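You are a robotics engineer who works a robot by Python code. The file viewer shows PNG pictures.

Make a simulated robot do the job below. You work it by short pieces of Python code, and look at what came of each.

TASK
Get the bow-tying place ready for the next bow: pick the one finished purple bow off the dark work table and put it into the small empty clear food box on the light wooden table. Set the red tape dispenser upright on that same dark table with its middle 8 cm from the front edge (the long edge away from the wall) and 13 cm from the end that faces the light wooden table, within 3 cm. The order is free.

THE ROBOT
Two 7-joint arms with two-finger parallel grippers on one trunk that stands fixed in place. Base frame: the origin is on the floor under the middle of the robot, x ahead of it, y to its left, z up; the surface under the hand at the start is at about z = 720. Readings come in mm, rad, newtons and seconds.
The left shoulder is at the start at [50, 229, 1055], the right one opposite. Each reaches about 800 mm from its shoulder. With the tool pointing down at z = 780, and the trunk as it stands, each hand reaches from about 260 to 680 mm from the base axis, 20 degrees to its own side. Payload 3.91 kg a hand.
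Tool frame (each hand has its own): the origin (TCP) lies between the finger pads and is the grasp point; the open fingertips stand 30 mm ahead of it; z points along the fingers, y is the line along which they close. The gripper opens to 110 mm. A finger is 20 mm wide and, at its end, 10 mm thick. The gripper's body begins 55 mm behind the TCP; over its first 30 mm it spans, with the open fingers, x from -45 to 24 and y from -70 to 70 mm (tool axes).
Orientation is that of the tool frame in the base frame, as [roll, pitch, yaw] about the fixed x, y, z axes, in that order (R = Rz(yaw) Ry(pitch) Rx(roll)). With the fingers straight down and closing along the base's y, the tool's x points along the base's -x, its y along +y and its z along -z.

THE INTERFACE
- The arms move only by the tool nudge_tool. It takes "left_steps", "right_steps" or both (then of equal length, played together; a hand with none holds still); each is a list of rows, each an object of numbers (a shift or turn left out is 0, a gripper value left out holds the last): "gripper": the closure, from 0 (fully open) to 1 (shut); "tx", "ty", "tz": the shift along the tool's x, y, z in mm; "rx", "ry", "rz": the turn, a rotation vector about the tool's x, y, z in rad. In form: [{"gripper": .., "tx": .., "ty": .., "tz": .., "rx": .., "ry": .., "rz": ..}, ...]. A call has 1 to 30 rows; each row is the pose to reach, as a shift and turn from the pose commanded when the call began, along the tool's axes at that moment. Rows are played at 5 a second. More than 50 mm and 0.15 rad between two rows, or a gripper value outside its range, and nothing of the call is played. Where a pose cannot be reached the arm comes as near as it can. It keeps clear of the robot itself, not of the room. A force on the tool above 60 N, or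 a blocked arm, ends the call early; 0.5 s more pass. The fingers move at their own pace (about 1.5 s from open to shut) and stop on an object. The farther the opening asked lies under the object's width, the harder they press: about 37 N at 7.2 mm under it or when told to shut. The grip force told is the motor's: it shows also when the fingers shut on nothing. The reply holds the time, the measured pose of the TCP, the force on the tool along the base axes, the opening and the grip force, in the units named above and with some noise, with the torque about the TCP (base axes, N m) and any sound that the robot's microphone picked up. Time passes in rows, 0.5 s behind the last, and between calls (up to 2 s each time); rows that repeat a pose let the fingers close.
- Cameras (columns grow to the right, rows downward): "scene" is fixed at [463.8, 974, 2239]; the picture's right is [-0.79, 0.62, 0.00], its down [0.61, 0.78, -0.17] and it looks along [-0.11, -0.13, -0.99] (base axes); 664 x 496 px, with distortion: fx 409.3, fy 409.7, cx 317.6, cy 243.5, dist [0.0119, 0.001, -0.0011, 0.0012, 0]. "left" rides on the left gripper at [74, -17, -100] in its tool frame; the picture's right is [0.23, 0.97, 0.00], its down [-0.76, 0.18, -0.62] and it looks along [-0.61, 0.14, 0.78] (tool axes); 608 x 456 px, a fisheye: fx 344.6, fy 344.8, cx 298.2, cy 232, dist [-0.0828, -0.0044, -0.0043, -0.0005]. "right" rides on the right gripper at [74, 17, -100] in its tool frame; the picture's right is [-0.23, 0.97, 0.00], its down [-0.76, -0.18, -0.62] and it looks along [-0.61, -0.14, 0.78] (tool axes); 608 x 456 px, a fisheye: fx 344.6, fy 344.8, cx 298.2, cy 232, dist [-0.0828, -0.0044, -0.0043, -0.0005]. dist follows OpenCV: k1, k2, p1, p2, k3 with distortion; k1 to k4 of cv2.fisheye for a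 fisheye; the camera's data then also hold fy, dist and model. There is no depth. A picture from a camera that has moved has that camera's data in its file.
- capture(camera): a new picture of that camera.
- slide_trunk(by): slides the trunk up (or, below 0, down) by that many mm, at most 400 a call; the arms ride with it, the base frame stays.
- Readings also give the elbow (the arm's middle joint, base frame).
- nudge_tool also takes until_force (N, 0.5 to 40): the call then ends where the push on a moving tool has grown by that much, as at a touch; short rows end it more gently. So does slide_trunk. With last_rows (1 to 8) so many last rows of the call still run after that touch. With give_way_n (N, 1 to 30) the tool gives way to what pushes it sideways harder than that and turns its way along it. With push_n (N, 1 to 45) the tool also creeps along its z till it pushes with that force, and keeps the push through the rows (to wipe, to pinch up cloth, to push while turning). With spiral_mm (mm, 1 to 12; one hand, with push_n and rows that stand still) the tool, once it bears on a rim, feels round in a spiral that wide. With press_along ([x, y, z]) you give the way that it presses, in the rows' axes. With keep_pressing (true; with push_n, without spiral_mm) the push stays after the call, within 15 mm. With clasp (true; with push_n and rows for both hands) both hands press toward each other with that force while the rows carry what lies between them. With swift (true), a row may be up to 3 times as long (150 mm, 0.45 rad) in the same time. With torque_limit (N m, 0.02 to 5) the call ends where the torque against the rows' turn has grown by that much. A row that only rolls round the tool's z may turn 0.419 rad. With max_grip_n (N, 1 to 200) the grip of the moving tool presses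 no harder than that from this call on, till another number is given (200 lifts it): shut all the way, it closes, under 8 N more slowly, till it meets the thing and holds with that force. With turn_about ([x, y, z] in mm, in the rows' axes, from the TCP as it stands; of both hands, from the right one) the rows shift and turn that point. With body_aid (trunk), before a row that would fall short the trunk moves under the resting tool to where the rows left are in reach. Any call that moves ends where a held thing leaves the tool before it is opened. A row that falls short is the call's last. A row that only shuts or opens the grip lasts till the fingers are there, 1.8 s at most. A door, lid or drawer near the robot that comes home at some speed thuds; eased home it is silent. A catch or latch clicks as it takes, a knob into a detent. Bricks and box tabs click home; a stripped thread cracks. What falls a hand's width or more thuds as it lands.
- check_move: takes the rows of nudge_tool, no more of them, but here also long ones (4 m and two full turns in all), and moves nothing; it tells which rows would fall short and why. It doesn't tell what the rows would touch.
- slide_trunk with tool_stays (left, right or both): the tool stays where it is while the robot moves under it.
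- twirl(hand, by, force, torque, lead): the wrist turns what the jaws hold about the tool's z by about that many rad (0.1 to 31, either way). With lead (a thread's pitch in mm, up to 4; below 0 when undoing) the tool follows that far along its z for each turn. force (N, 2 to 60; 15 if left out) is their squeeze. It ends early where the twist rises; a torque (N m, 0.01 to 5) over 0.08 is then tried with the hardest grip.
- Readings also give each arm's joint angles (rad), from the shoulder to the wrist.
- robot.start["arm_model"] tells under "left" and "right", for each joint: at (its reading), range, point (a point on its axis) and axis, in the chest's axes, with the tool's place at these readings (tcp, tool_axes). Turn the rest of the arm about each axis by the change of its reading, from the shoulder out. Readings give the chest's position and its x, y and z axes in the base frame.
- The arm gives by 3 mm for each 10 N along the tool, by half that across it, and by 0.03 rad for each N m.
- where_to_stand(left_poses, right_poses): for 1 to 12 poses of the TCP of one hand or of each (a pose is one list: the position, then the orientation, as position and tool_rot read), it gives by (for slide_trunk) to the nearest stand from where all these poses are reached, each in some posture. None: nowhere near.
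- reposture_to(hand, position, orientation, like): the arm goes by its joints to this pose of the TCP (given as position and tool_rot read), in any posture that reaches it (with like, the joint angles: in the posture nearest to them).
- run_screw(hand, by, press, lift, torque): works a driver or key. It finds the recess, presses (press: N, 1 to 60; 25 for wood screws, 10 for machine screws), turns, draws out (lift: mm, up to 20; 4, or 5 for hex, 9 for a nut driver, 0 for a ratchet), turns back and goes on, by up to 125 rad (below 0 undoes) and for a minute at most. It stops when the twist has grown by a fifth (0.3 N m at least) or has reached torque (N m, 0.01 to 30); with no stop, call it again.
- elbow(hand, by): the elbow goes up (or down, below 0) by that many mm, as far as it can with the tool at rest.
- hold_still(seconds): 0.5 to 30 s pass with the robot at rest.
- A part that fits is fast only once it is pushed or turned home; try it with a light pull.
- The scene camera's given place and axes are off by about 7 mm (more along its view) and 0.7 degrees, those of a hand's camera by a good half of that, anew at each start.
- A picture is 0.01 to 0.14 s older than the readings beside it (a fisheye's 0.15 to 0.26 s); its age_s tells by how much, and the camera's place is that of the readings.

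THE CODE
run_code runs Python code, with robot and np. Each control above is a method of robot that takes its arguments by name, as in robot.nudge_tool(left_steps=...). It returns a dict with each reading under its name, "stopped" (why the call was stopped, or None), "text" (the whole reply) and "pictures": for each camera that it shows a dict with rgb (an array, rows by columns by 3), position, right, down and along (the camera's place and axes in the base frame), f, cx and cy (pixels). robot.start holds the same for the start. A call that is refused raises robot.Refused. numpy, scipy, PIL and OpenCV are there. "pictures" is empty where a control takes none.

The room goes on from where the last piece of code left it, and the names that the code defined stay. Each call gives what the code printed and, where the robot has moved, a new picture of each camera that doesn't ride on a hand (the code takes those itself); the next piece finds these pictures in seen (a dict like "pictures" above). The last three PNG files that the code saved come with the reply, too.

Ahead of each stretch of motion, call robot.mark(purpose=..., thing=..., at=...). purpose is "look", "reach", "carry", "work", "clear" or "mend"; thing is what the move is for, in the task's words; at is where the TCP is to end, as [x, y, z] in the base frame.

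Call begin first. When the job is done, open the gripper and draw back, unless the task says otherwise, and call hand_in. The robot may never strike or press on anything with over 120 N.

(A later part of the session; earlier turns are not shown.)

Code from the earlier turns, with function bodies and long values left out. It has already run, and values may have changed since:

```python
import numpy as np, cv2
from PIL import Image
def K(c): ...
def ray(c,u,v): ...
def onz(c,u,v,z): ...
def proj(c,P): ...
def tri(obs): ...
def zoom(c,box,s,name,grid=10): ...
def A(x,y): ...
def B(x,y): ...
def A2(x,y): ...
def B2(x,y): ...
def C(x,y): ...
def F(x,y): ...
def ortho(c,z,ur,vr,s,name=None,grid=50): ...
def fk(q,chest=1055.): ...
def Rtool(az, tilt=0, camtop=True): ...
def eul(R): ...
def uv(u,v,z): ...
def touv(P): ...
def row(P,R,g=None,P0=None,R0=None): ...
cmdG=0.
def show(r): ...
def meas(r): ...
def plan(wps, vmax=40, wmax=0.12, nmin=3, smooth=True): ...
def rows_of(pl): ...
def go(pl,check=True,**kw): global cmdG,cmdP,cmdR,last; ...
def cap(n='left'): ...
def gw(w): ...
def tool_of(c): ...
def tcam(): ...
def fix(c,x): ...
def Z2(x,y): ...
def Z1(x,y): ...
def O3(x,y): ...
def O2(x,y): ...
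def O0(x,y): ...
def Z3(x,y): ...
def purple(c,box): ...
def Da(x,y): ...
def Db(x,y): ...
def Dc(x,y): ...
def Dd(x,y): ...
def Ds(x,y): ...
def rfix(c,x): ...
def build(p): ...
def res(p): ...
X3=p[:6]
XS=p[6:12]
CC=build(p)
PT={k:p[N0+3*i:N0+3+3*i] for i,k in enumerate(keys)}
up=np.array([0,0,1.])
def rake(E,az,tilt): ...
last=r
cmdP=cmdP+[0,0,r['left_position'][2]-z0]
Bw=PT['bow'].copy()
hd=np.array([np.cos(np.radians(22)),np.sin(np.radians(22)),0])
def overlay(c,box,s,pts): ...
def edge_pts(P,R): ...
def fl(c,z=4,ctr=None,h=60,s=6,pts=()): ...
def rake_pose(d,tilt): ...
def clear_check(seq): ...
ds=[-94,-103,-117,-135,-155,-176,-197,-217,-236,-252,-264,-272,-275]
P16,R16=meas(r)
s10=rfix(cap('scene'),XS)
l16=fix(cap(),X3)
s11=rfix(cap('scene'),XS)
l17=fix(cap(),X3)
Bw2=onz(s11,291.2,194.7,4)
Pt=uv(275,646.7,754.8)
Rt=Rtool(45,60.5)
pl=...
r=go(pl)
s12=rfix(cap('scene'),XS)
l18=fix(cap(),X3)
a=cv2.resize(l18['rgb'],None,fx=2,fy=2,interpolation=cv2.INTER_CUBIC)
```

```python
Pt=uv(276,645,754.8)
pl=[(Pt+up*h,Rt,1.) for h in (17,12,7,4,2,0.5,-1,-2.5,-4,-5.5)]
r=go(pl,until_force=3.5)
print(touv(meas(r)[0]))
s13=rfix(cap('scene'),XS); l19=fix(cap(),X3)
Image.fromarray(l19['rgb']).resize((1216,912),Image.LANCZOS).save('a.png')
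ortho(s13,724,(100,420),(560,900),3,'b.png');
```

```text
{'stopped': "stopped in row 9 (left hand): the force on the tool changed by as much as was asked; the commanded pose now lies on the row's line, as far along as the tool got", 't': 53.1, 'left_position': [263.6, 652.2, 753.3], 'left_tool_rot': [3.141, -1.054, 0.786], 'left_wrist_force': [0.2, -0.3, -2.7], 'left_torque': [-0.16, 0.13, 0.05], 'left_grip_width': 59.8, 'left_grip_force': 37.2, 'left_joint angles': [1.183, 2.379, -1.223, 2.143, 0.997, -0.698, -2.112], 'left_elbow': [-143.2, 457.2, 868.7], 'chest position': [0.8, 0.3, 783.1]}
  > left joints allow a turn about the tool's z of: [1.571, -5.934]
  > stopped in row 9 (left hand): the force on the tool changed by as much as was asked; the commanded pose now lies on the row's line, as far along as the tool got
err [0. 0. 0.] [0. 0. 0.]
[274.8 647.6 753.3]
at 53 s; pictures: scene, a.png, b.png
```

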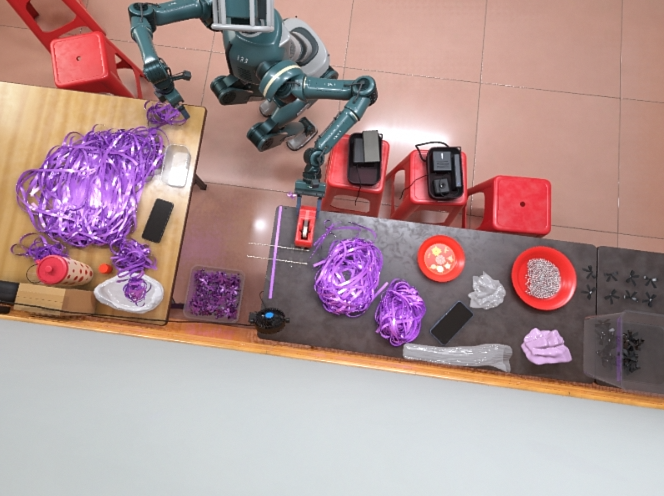

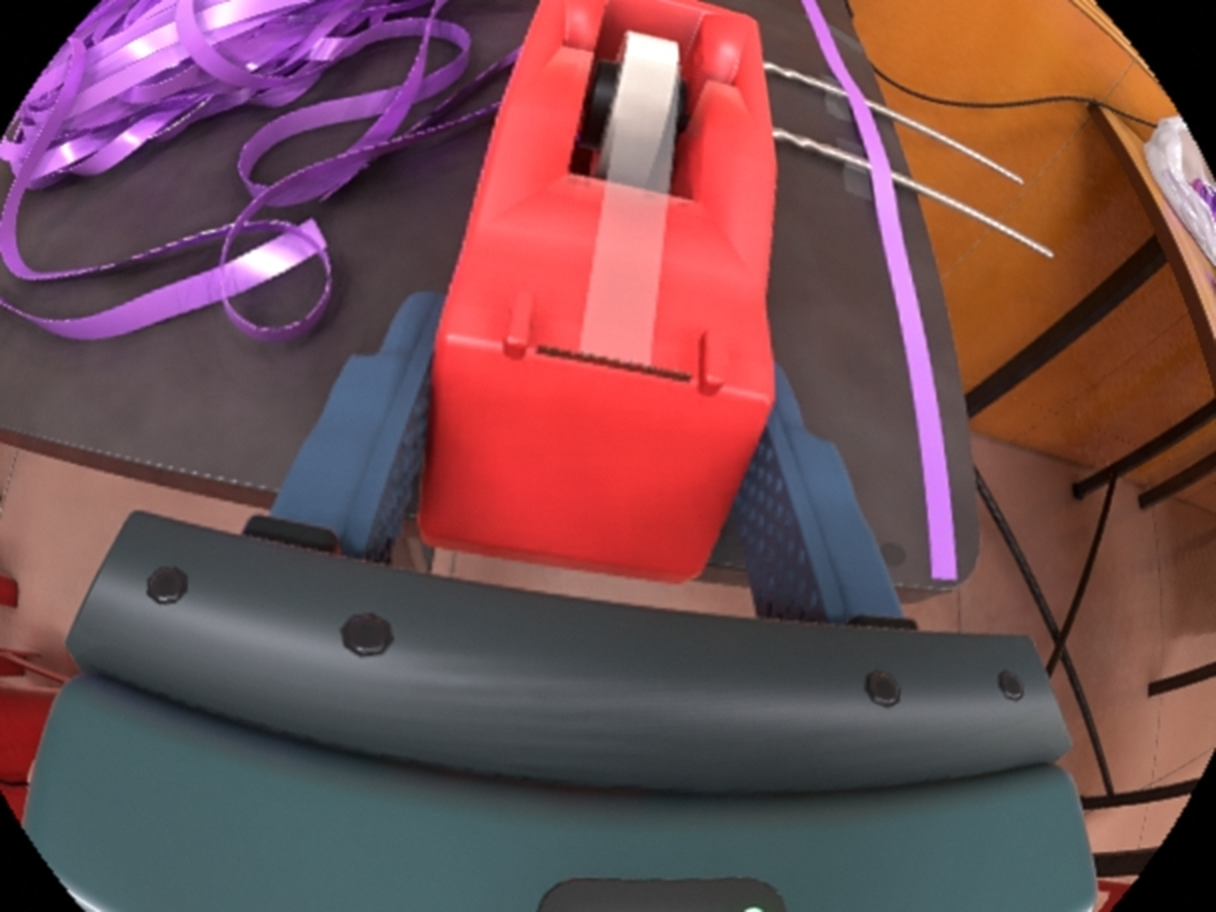

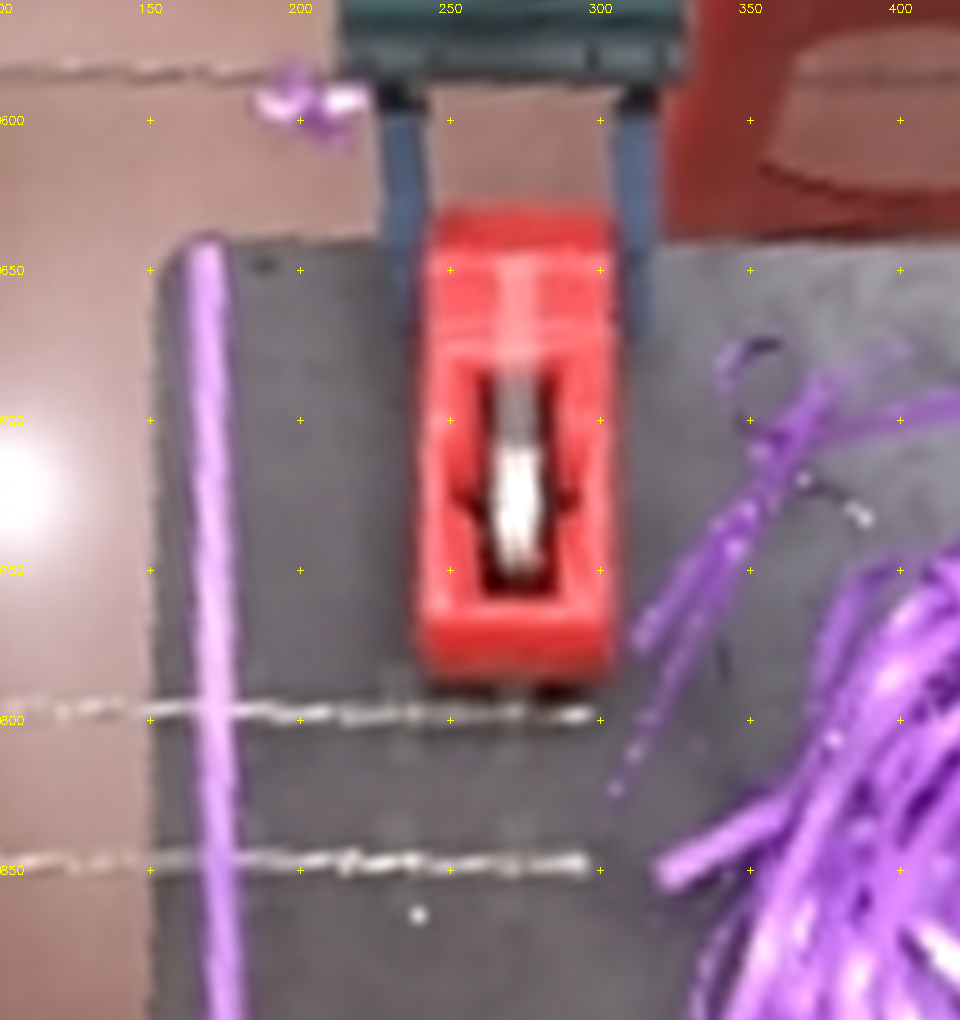

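```python
cmdP=uv(276,645,753.3); cmdR=Rt   # the row's line, as far as the tool got
Pq=uv(279,650,752.6)
r=go([(uv(277.5,647.5,753.6),Rt,1.),(uv(279,650,753.3),Rt,1.),(Pq,Rt,1.)])
robot.mark(purpose='clear',thing='red tape dispenser',at=[float(x) for x in Pq-62*Rt[:,2]])
r=go([(Pq,Rt,gw(74))])
pl=plan([(Pq-62*Rt[:,2],Rt,gw(74))],vmax=25)
r=go(pl)
s14=rfix(cap('scene'),XS); l20=fix(cap(),X3)
Image.fromarray(l20['rgb']).resize((1216,912),Image.LANCZOS).save('a.png')
ortho(s14,724,(100,420),(560,900),3,'b.png');
```

```text
{'stopped': None, 't': 54.0, 'left_position': [265.9, 657.9, 754.1], 'left_tool_rot': [3.14, -1.056, 0.785], 'left_wrist_force': [0.5, 2.3, -0.3], 'left_torque': [-0.29, 0.13, 0.04], 'left_grip_width': 59.8, 'left_grip_force': 37.7, 'left_joint angles': [1.175, 2.372, -1.225, 2.122, 1.004, -0.684, -2.122], 'left_elbow': [-142.5, 458.6, 871.7], 'chest position': [0.7, 0.2, 783.2]}
  > left joints allow a turn about the tool's z of: [1.571, -5.934]
err [3.6 1.  1.5] [-0.5 -0.6 -1.8]
{'stopped': None, 't': 55.2, 'left_position': [264.2, 657.4, 755.1], 'left_tool_rot': [3.139, -1.054, 0.784], 'left_wrist_force': [-0.8, -0.7, 0.8], 'left_torque': [-0.02, 0.01, -0.02], 'left_grip_width': 73.6, 'left_grip_force': 0.1, 'left_joint angles': [1.176, 2.37, -1.229, 2.122, 0.998, -0.682, -2.119], 'left_elbow': [-141.1, 459.7, 870.6], 'chest position': [0.7, 0.1, 783.1]}
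  > left joints allow a turn about the tool's z of: [1.571, -5.934]
err [1.9 0.5 2.5] [-2.3  0.5 -3.7]
{'stopped': None, 't': 56.7, 'left_position': [225.9, 619.2, 785.4], 'left_tool_rot': [3.141, -1.058, 0.785], 'left_wrist_force': [-0.8, 0.4, 0.4], 'left_torque': [0.01, -0.02, 0.02], 'left_grip_width': 73.6, 'left_grip_force': 0.0, 'left_joint angles': [1.325, 2.512, -1.164, 2.267, 1.159, -0.813, -2.271], 'left_elbow': [-181.0, 427.3, 852.2], 'chest position': [0.1, -1.6, 785.5]}
  > left joints allow a turn about the tool's z of: [0.698, -5.934]
err [1.7 0.5 2.3] [ 1.3 -1.7 -0.9]
at 57 s; pictures: scene, a.png, b.png
```

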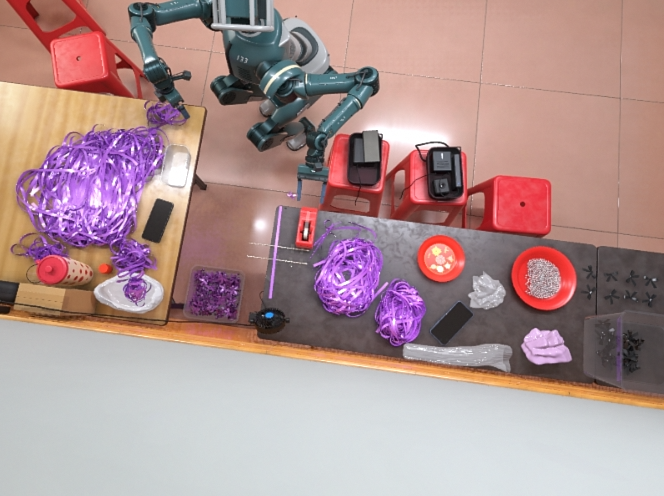

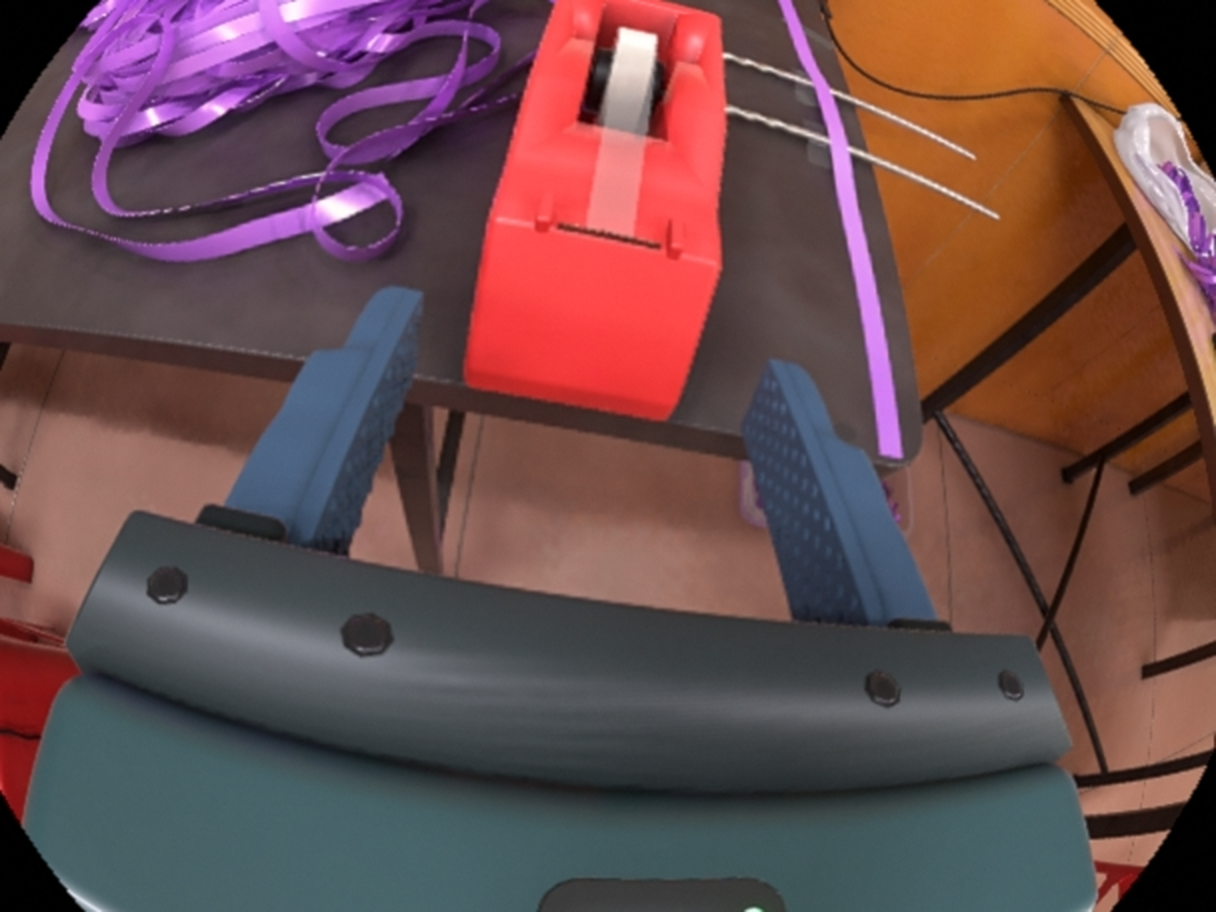

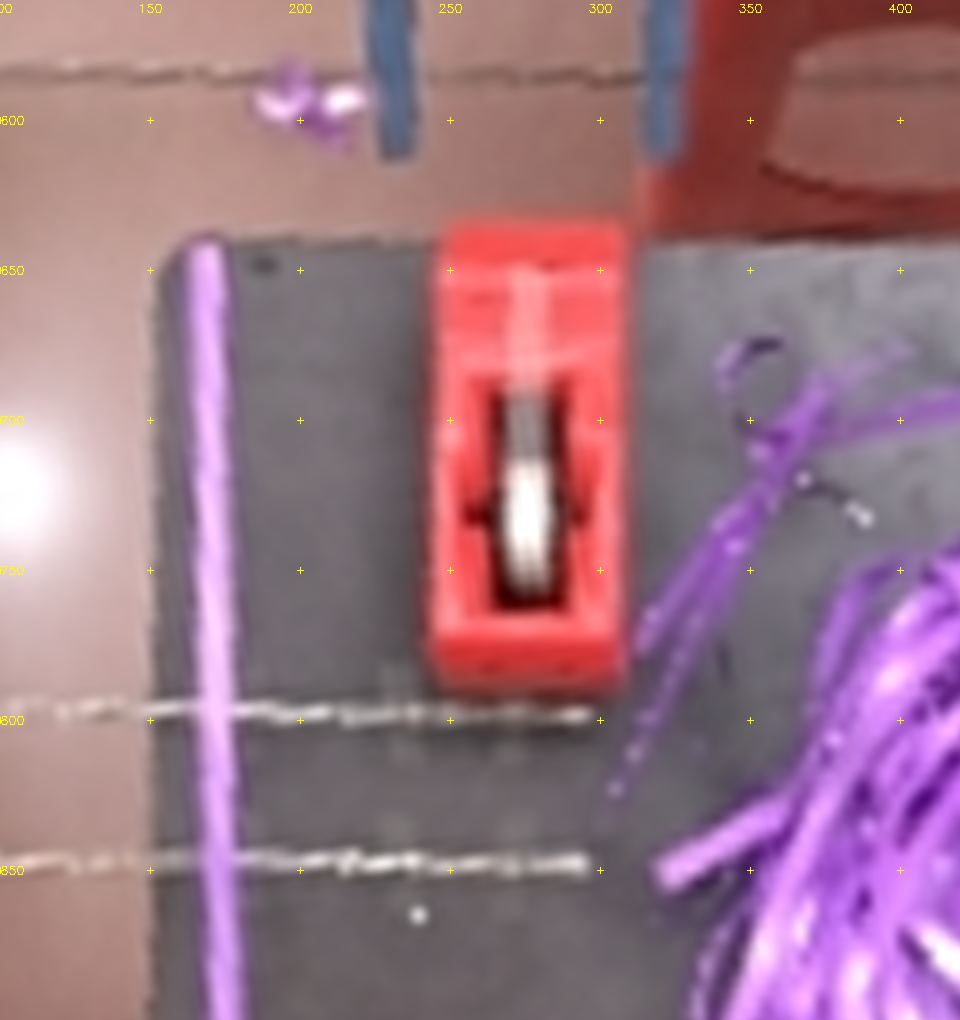

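```python
cmdP=cmdP+np.array([1.5,0.5,2.0])
robot.mark(purpose='mend',thing='finished purple bow, fallen to the floor',at=[187,367,32])
pl=plan([(uv(215,550,750),Rtool(55,35),gw(66)),(uv(140,510,580),Rtool(75,12),gw(56)),(uv(130,440,330),Rtool(98,0),gw(50)),(np.array([186,367,115.]),Rtool(113,0),gw(50))],vmax=42,wmax=0.13)
print(len(pl)); r=go(pl)
l21=fix(cap(),X3)
Image.fromarray(l21['rgb']).resize((1216,912),Image.LANCZOS).save('a.png')
Image.fromarray(fl(l21,3,Bw2,h=60,s=8)).save('b.png')
```

```text
22
{'stopped': None, 't': 61.6, 'left_position': [184.8, 366.4, 112.6], 'left_tool_rot': [-3.14, 0.001, 1.965], 'left_wrist_force': [-0.2, 0.0, 0.1], 'left_torque': [-0.02, 0.01, -0.02], 'left_grip_width': 50.2, 'left_grip_force': 0.1, 'left_joint angles': [0.365, 0.876, -1.721, 1.248, 0.649, -0.421, -0.11], 'left_elbow': [123.2, 454.6, 581.4], 'chest position': [0.6, 0.6, 784.1]}
  > left joints allow a turn about the tool's z of: [4.014, -4.189]
err [-1.2 -0.6 -2.4] [-1.5  1.1 -7.2]
at 62 s; pictures: scene, a.png, b.png
```

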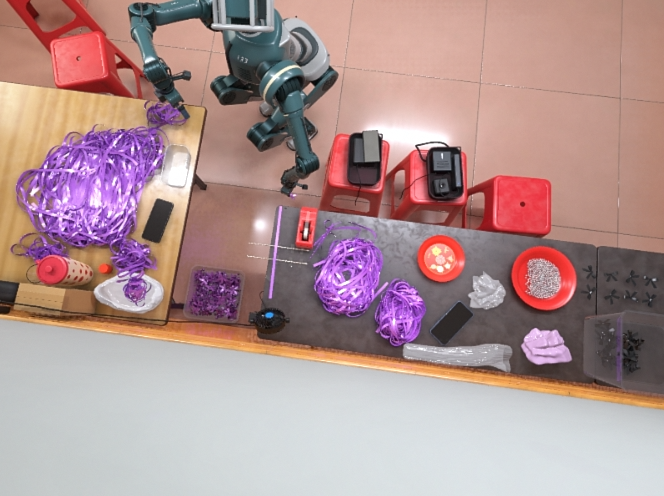

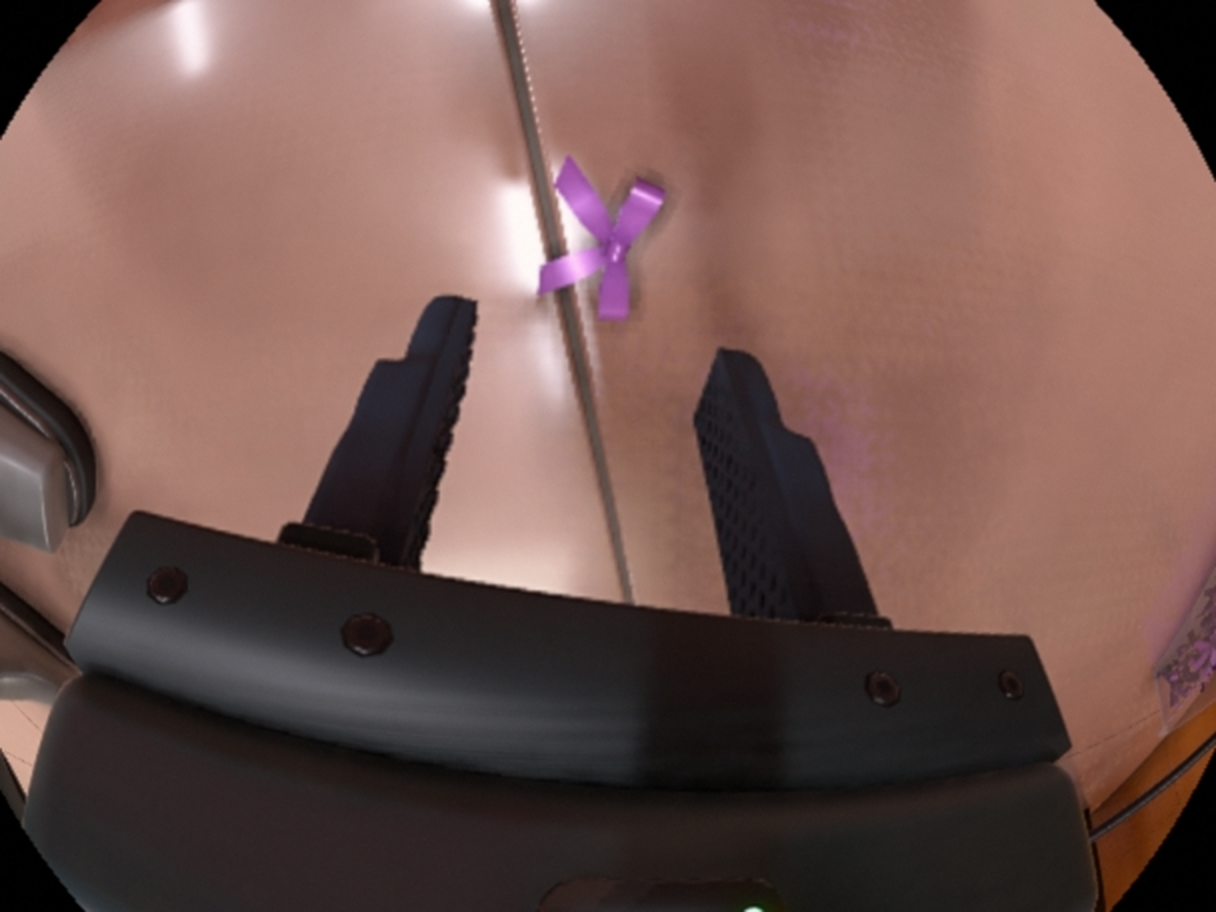

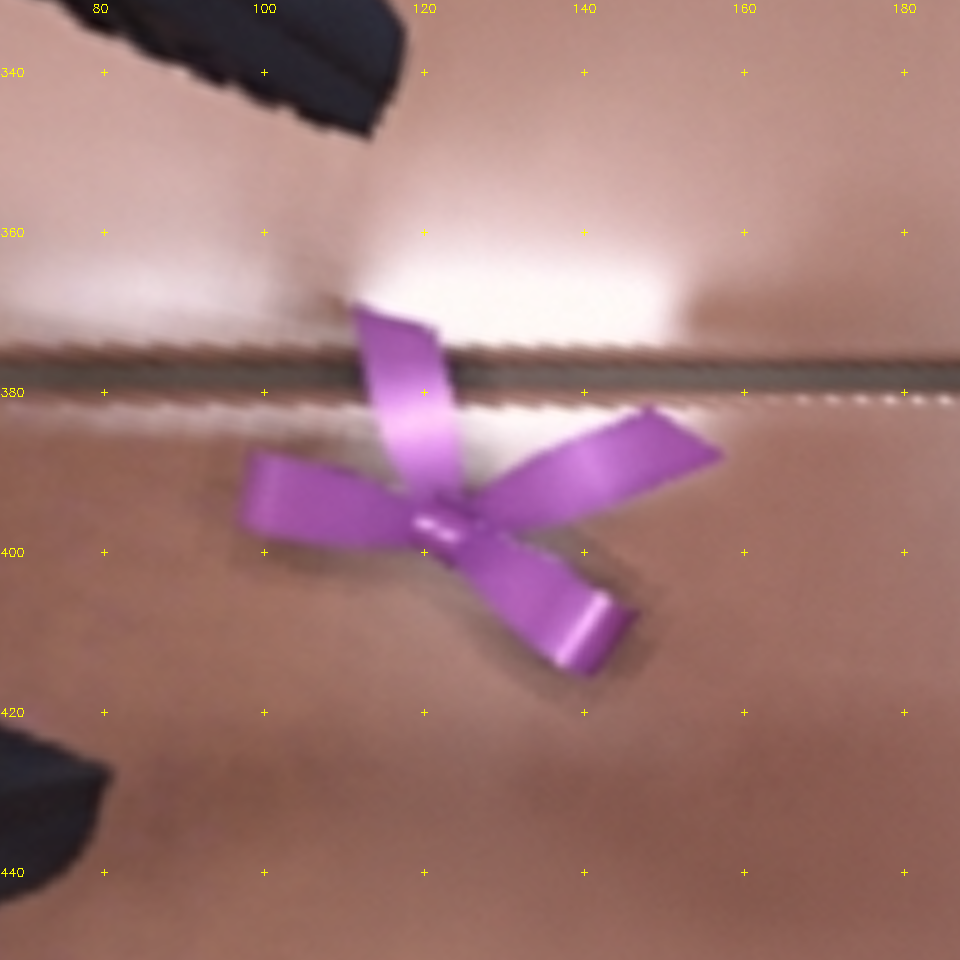

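```python
cmdP=cmdP-np.array([1.2,0.5,2.0])
Pk=uv(125.6,393.6,0); Rk=Rtool(112.8,0); print(Pk)
pl=plan([(Pk+up*46,Rk,gw(48))],vmax=25)
r=go(pl)
l22=fix(cap(),X3); P22,R22=meas(r)
zoom(l22,(215,105,385,245),6,'a.png')
Image.fromarray(fl(l22,3,Bw2,h=60,s=8,pts=[P22+R22@np.array([x,y,0]) for x in (-10,10) for y in (-24,24)])).save('b.png')
```

```text
[189.5 367.1   0. ]
{'stopped': None, 't': 62.9, 'left_position': [190.3, 367.1, 47.4], 'left_tool_rot': [3.141, 0.001, 1.965], 'left_wrist_force': [0.4, -0.5, 0.2], 'left_torque': [-0.04, 0.05, -0.02], 'left_grip_width': 48.1, 'left_grip_force': 0.1, 'left_joint angles': [0.38, 0.595, -1.923, 0.759, 1.119, -0.188, -0.421], 'left_elbow': [139.8, 388.0, 532.0], 'chest position': [0.6, 0.6, 784.1]}
  > left joints allow a turn about the tool's z of: [4.712, -4.189]
err [ 0.8 -0.   1.4] [-0.7 -0.9 -3.7]
at 63 s; pictures: scene, a.png, b.png
```

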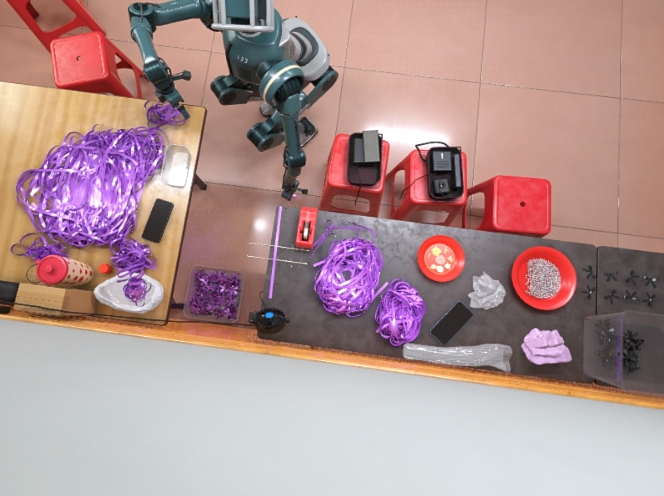

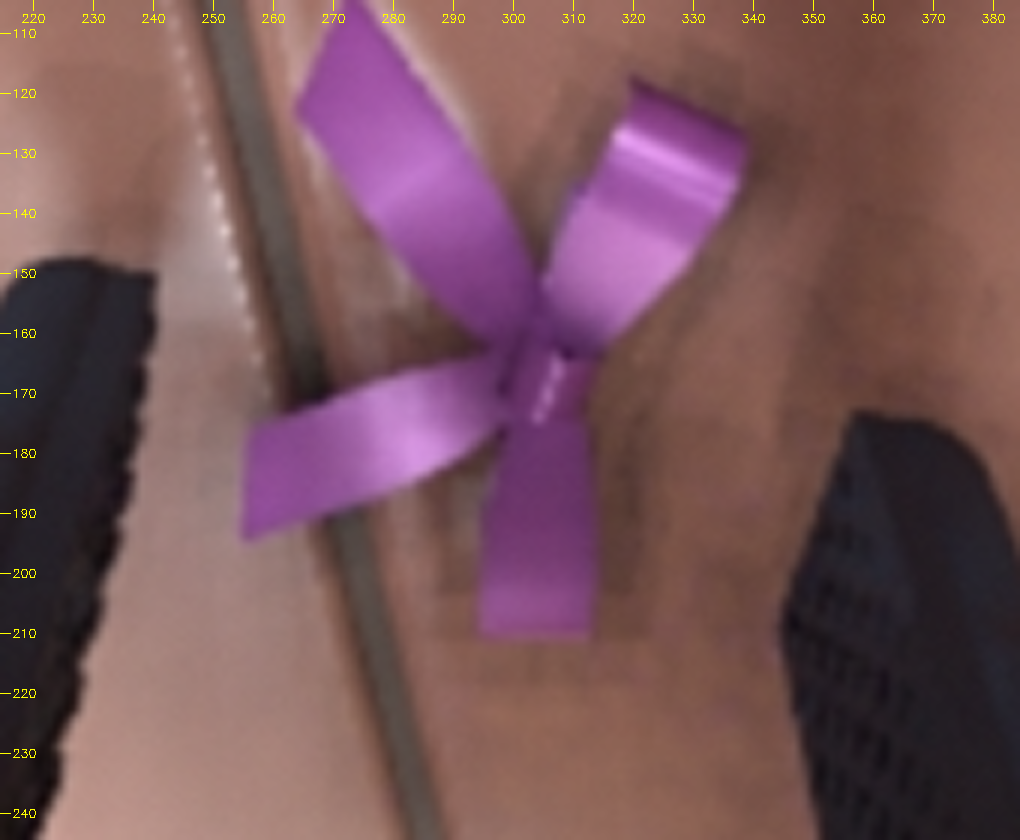

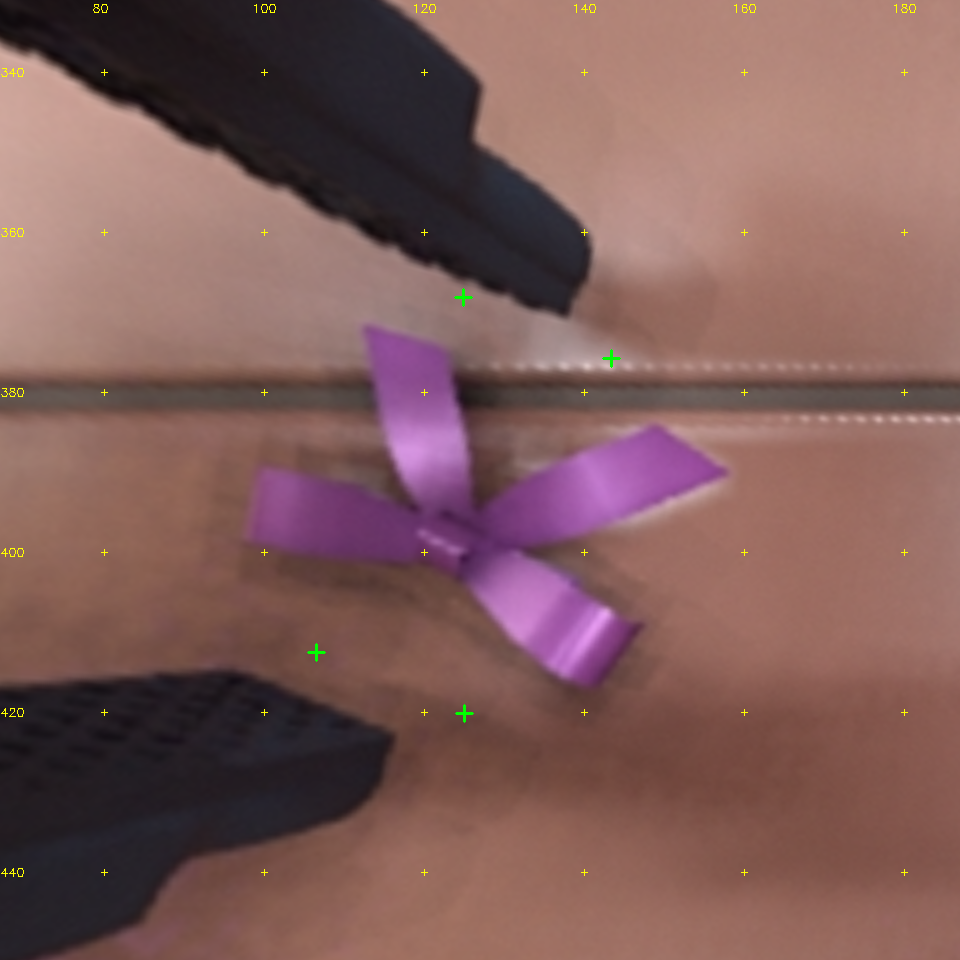

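```python
Pk=uv(126.8,395.4,0)
pl=[(Pk+up*z,Rk,gw(48)) for z in (41,37,34,32,30.5,29,27.5,26,24.5,23)]
r=go(pl,until_force=2.5)
l23=fix(cap(),X3); P23,R23=meas(r)
zoom(l23,(215,105,385,245),6,'a.png');
```

```text
{'stopped': "stopped in row 8 (left hand): the force on the tool changed by as much as was asked; the commanded pose now lies on the row's line, as far along as the tool got", 't': 65.0, 'left_position': [190.4, 370.4, 30.0], 'left_tool_rot': [3.141, -0.001, 1.965], 'left_wrist_force': [-0.4, -0.4, 0.8], 'left_torque': [0.03, 0.01, 0.02], 'left_grip_width': 48.1, 'left_grip_force': 0.2, 'left_joint angles': [0.318, 0.497, -1.841, 0.545, 1.635, -0.182, -1.0], 'left_elbow': [130.0, 359.4, 517.4], 'chest position': [0.6, 0.6, 784.0]}
  > left joints allow a turn about the tool's z of: [2.094, -4.712]
  > stopped in row 8 (left hand): the force on the tool changed by as much as was asked; the commanded pose now lies on the row's line, as far along as the tool got
err [0. 0. 0.] [0. 0. 0.]
at 65 s; pictures: scene, a.png
```

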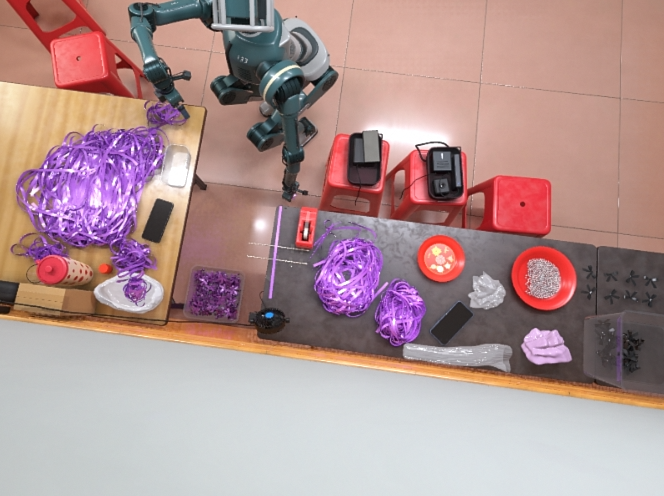

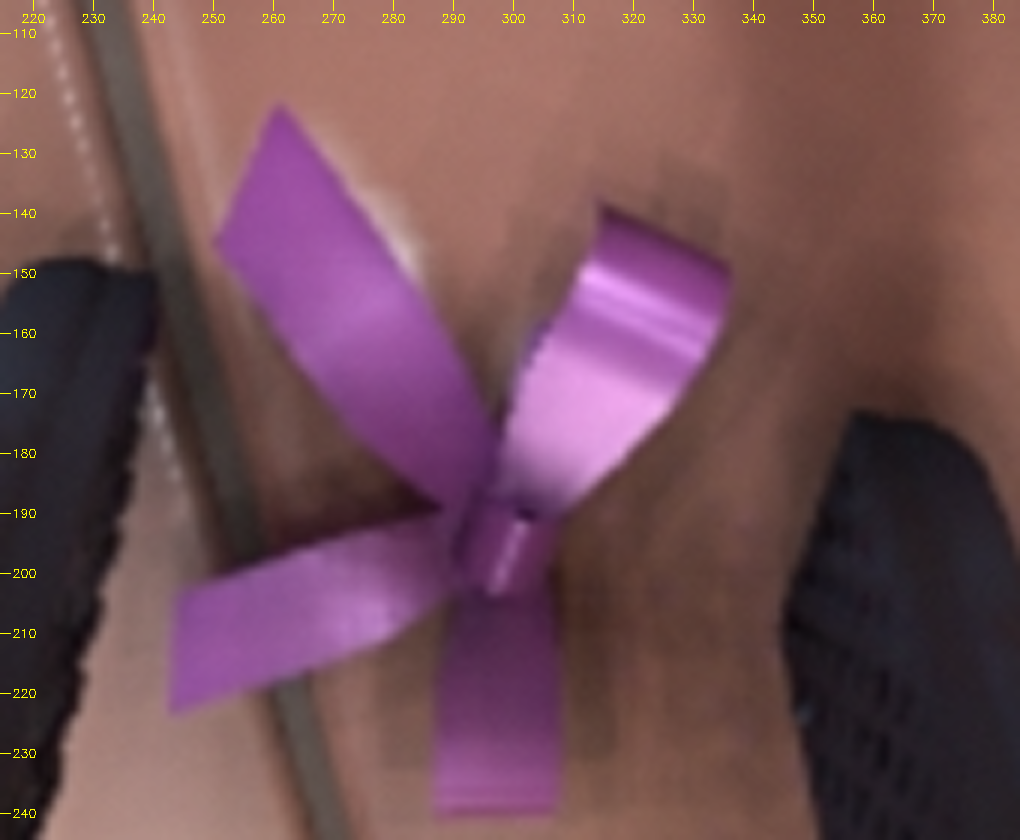

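```python
def Z4(x,y): return (215+x/6-.5,105+y/6-.5)
kn=R23.T@(onz(l23,*Z4(505,548),4)-P23); print('knot in tool',kn)
for n,q,z in (('tailA in',(214,242),1),('tailB in',(177,594),1.5),('loopA',(665,235),4),('loopB',(495,815),6)): print(n,R23.T@(onz(l23,*Z4(*q),z)-P23))
cmdR=Rk
Pg=cmdP+Rk[:,0]*(kn[0]+2.5)+up*0.7
print(cmdP,Pg)
r=go([(cmdP+up*0.8,Rk,gw(48)),(Pg,Rk,gw(48)),(Pg,Rk,gw(4))],max_grip_n=2)
l24=fix(cap(),X3)
zoom(l24,(215,105,385,245),6,'a.png');
```

```text
knot in tool [-6.7  3.3 26. ]
tailA in [ 11.8 -21.4  29. ]
tailB in [-17.4 -19.7  28.5]
loopA [20.1  8.1 26. ]
loopB [-29.8   7.7  24. ]
[190.4 370.4  30. ] [192.  366.5  30.7]
{'stopped': None, 't': 67.0, 'left_position': [192.0, 366.9, 29.9], 'left_tool_rot': [3.141, 0.001, 1.965], 'left_wrist_force': [-0.6, 1.0, 0.1], 'left_torque': [-0.01, 0.01, 0.0], 'left_grip_width': 27.3, 'left_grip_force': 3.3, 'left_joint angles': [0.332, 0.497, -1.876, 0.562, 1.593, -0.175, -0.925], 'left_elbow': [136.3, 361.9, 513.2], 'chest position': [0.6, 0.6, 784.1]}
  > left joints allow a turn about the tool's z of: [2.094, -4.712]
err [-0.   0.4 -0.8] [-0.7 -0.9 -3.7]
at 67 s; pictures: scene, a.png
```

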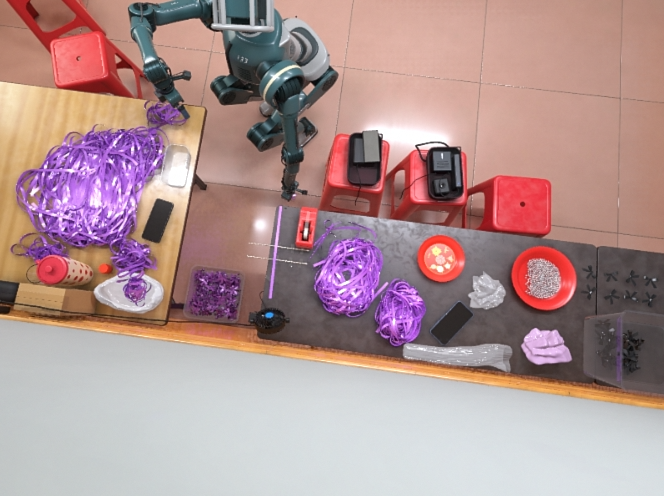

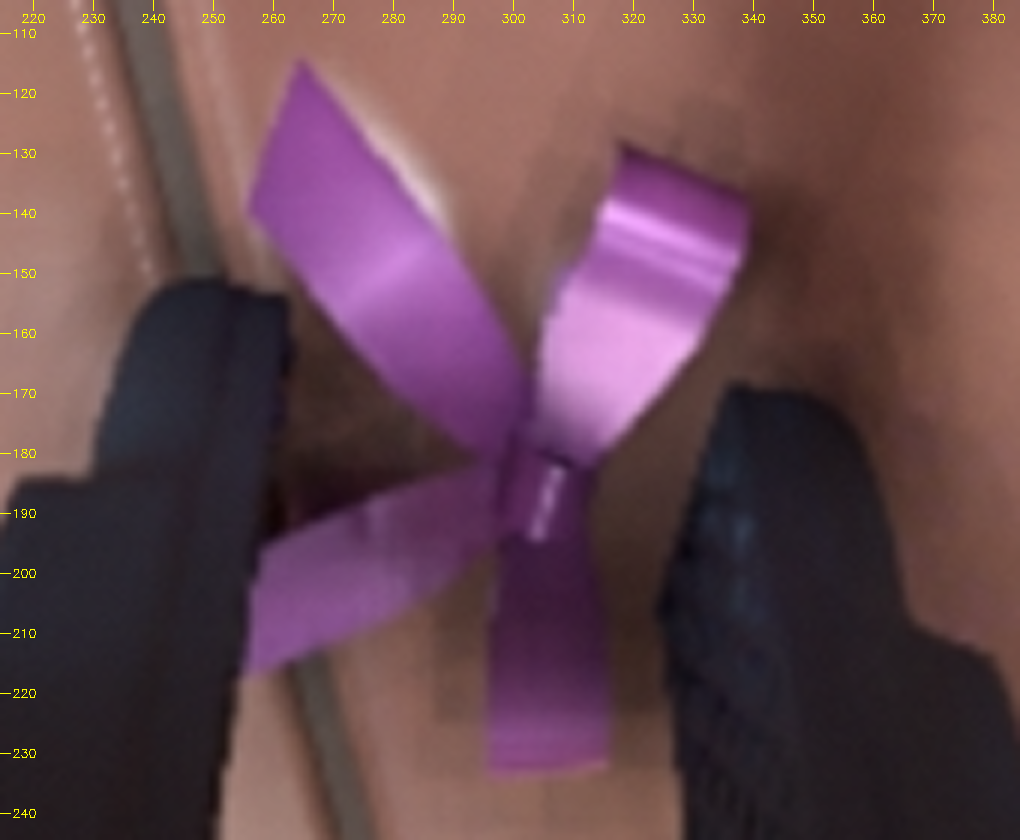

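```python
c=robot.capture(camera='left'); print(c['text'][:600]); l25=fix(c['pictures']['left'],X3)
b=dict(l25); b['rgb']=np.clip((l25['rgb']/255.)**0.6*255,0,255).astype(np.uint8)
a=zoom(b,(215,105,385,245),6,'a.png'); P24,R24=meas(last)
for w in (27.3,):
  for y in (-w/2,w/2):
    for z in (30,22):
      q=proj(l25,[P24+R24@np.array([x,y,z]) for x in (-10,10)]); q=((q-[215,105]+.5)*6).astype(int); cv2.line(a,tuple(map(int,q[0])),tuple(map(int,q[1])),(0,255,0) if z==30 else (255,255,0),1)
Image.fromarray(a).save('a.png')
```

```text
taken
at 67 s; pictures: a.png
```

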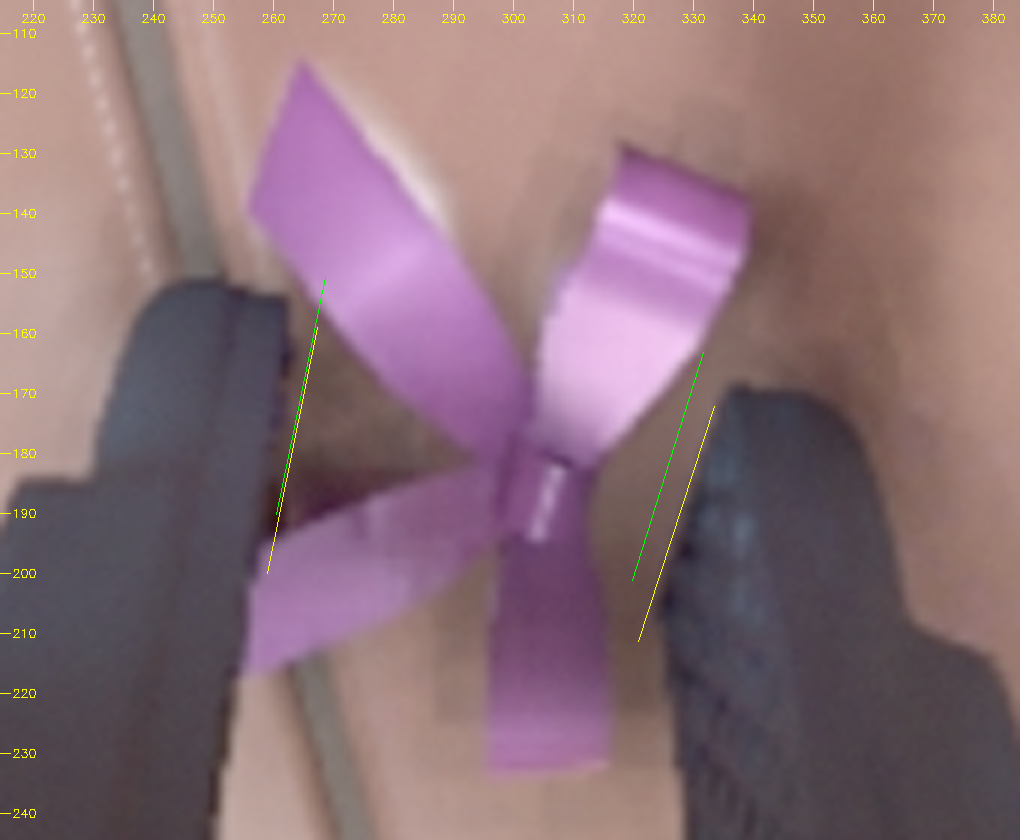

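```python
g=cmdG
r=go([(Pg+up*h,Rk,g) for h in (1.5,3.5,6,8,8,8,8)])
l26=fix(cap(),X3)
def br(c):
    b=dict(c); b['rgb']=np.clip((c['rgb']/255.)**0.6*255,0,255).astype(np.uint8); return b
Image.fromarray(np.hstack([zoom(br(l25),(215,100,385,250),4,'a.png'),zoom(br(l26),(215,100,385,250),4,'a.png')])).save('a.png')
```

```text
{'stopped': None, 't': 69.3, 'left_position': [191.6, 366.0, 38.7], 'left_tool_rot': [-3.141, 0.001, 1.965], 'left_wrist_force': [-0.3, -0.1, -0.1], 'left_torque': [-0.02, 0.01, 0.0], 'left_grip_width': 16.8, 'left_grip_force': 0.1, 'left_joint angles': [0.38, 0.543, -1.972, 0.67, 1.347, -0.159, -0.604], 'left_elbow': [143.8, 374.9, 524.8], 'chest position': [0.6, 0.6, 784.1]}
  > left joints allow a turn about the tool's z of: [6.283, -4.189]
err [-0.4 -0.5  0. ] [-1.2  0.2 -3.7]
at 70 s; pictures: scene, a.png
```

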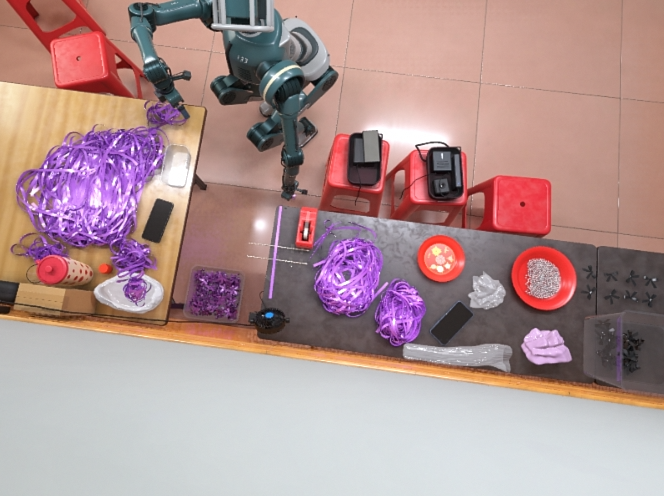

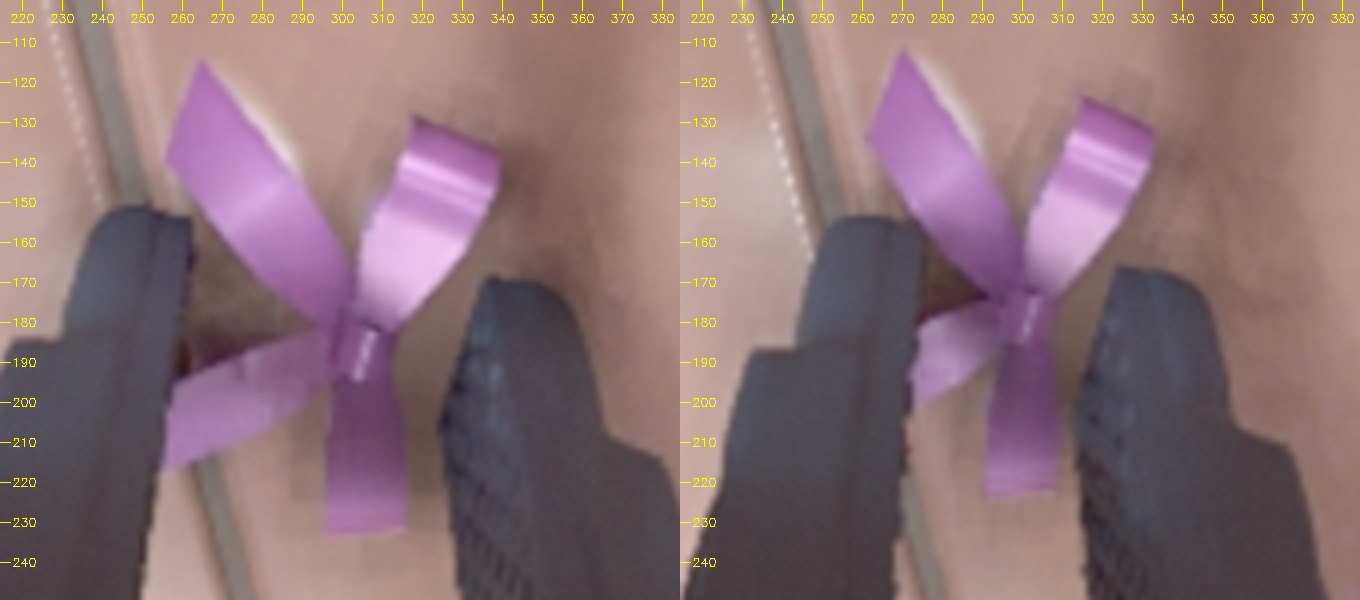

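```python
l27=fix(cap(),X3)
Image.fromarray(np.hstack([zoom(br(l26),(215,100,385,250),5,'a.png'),zoom(br(l27),(215,100,385,250),5,'a.png')])).save('a.png')
Image.fromarray(l27['rgb']).resize((1216,912),Image.LANCZOS).save('b.png')
```

```text
at 70 s; pictures: a.png, b.png
```

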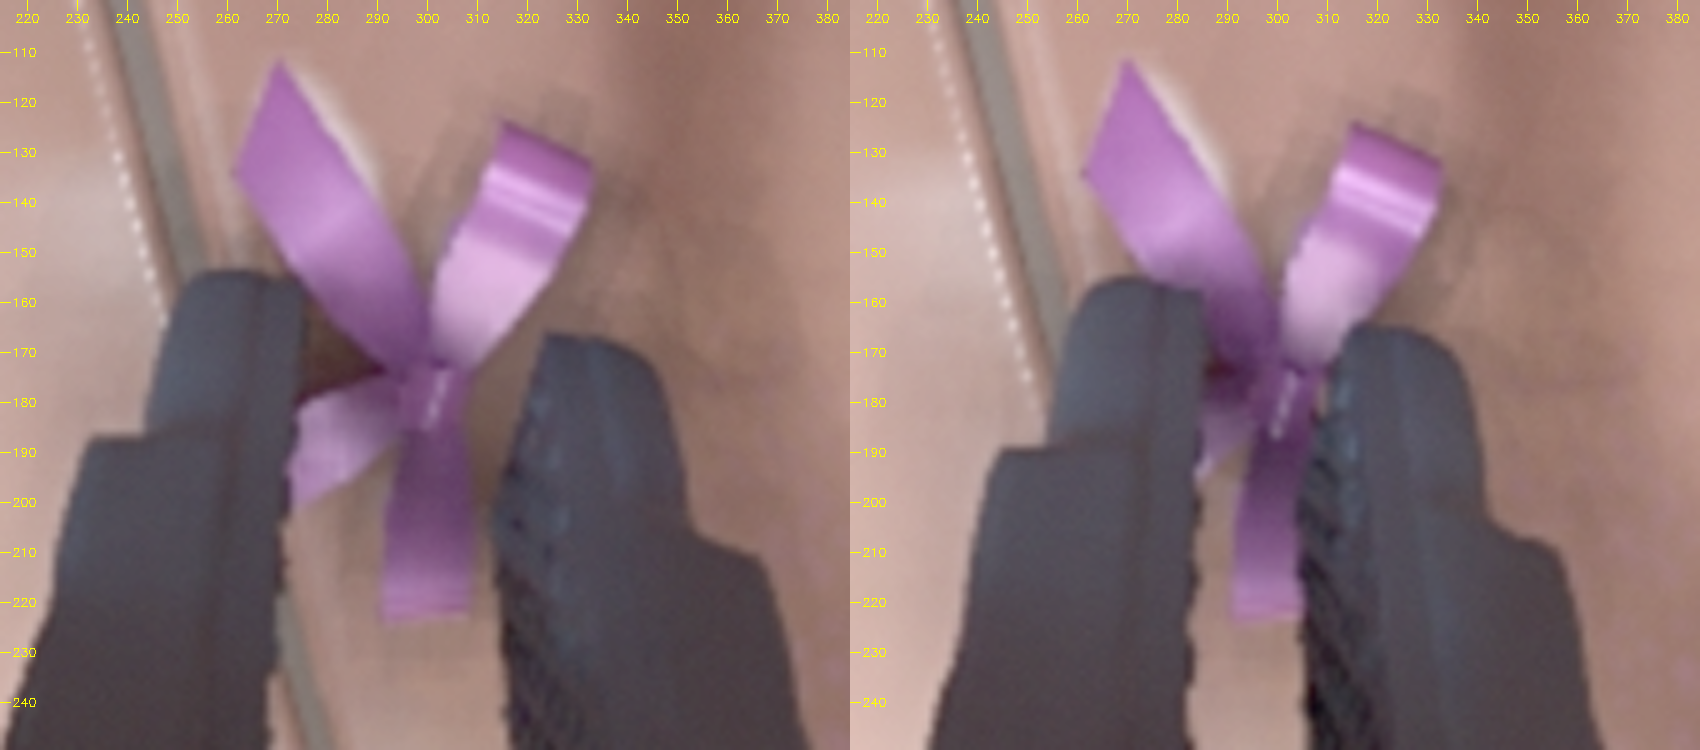

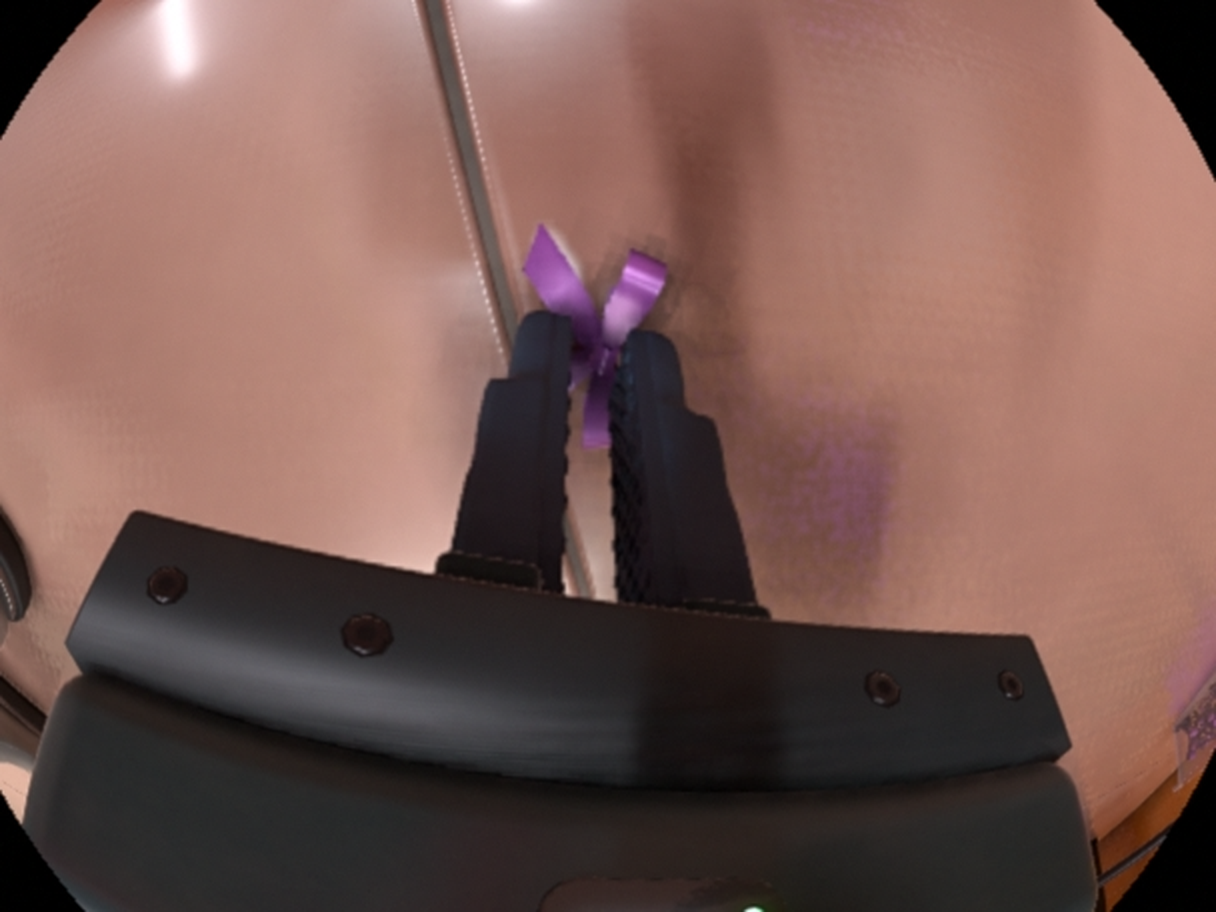

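```python
Image.fromarray(np.vstack([np.hstack([fl(br(c),3,Bw2,h=42,s=8) for c in cs]) for cs in ((l22,l23),(l25,l26))])).save('a.png')
for c in (l23,l25,l26,l27): print(c['position'])
```

```text
[148.2 430.7 130.4]
[149.3 426.8 130.4]
[148.8 427.3 138.6]
[148.8 427.3 138.6]
at 70 s; pictures: a.png
```

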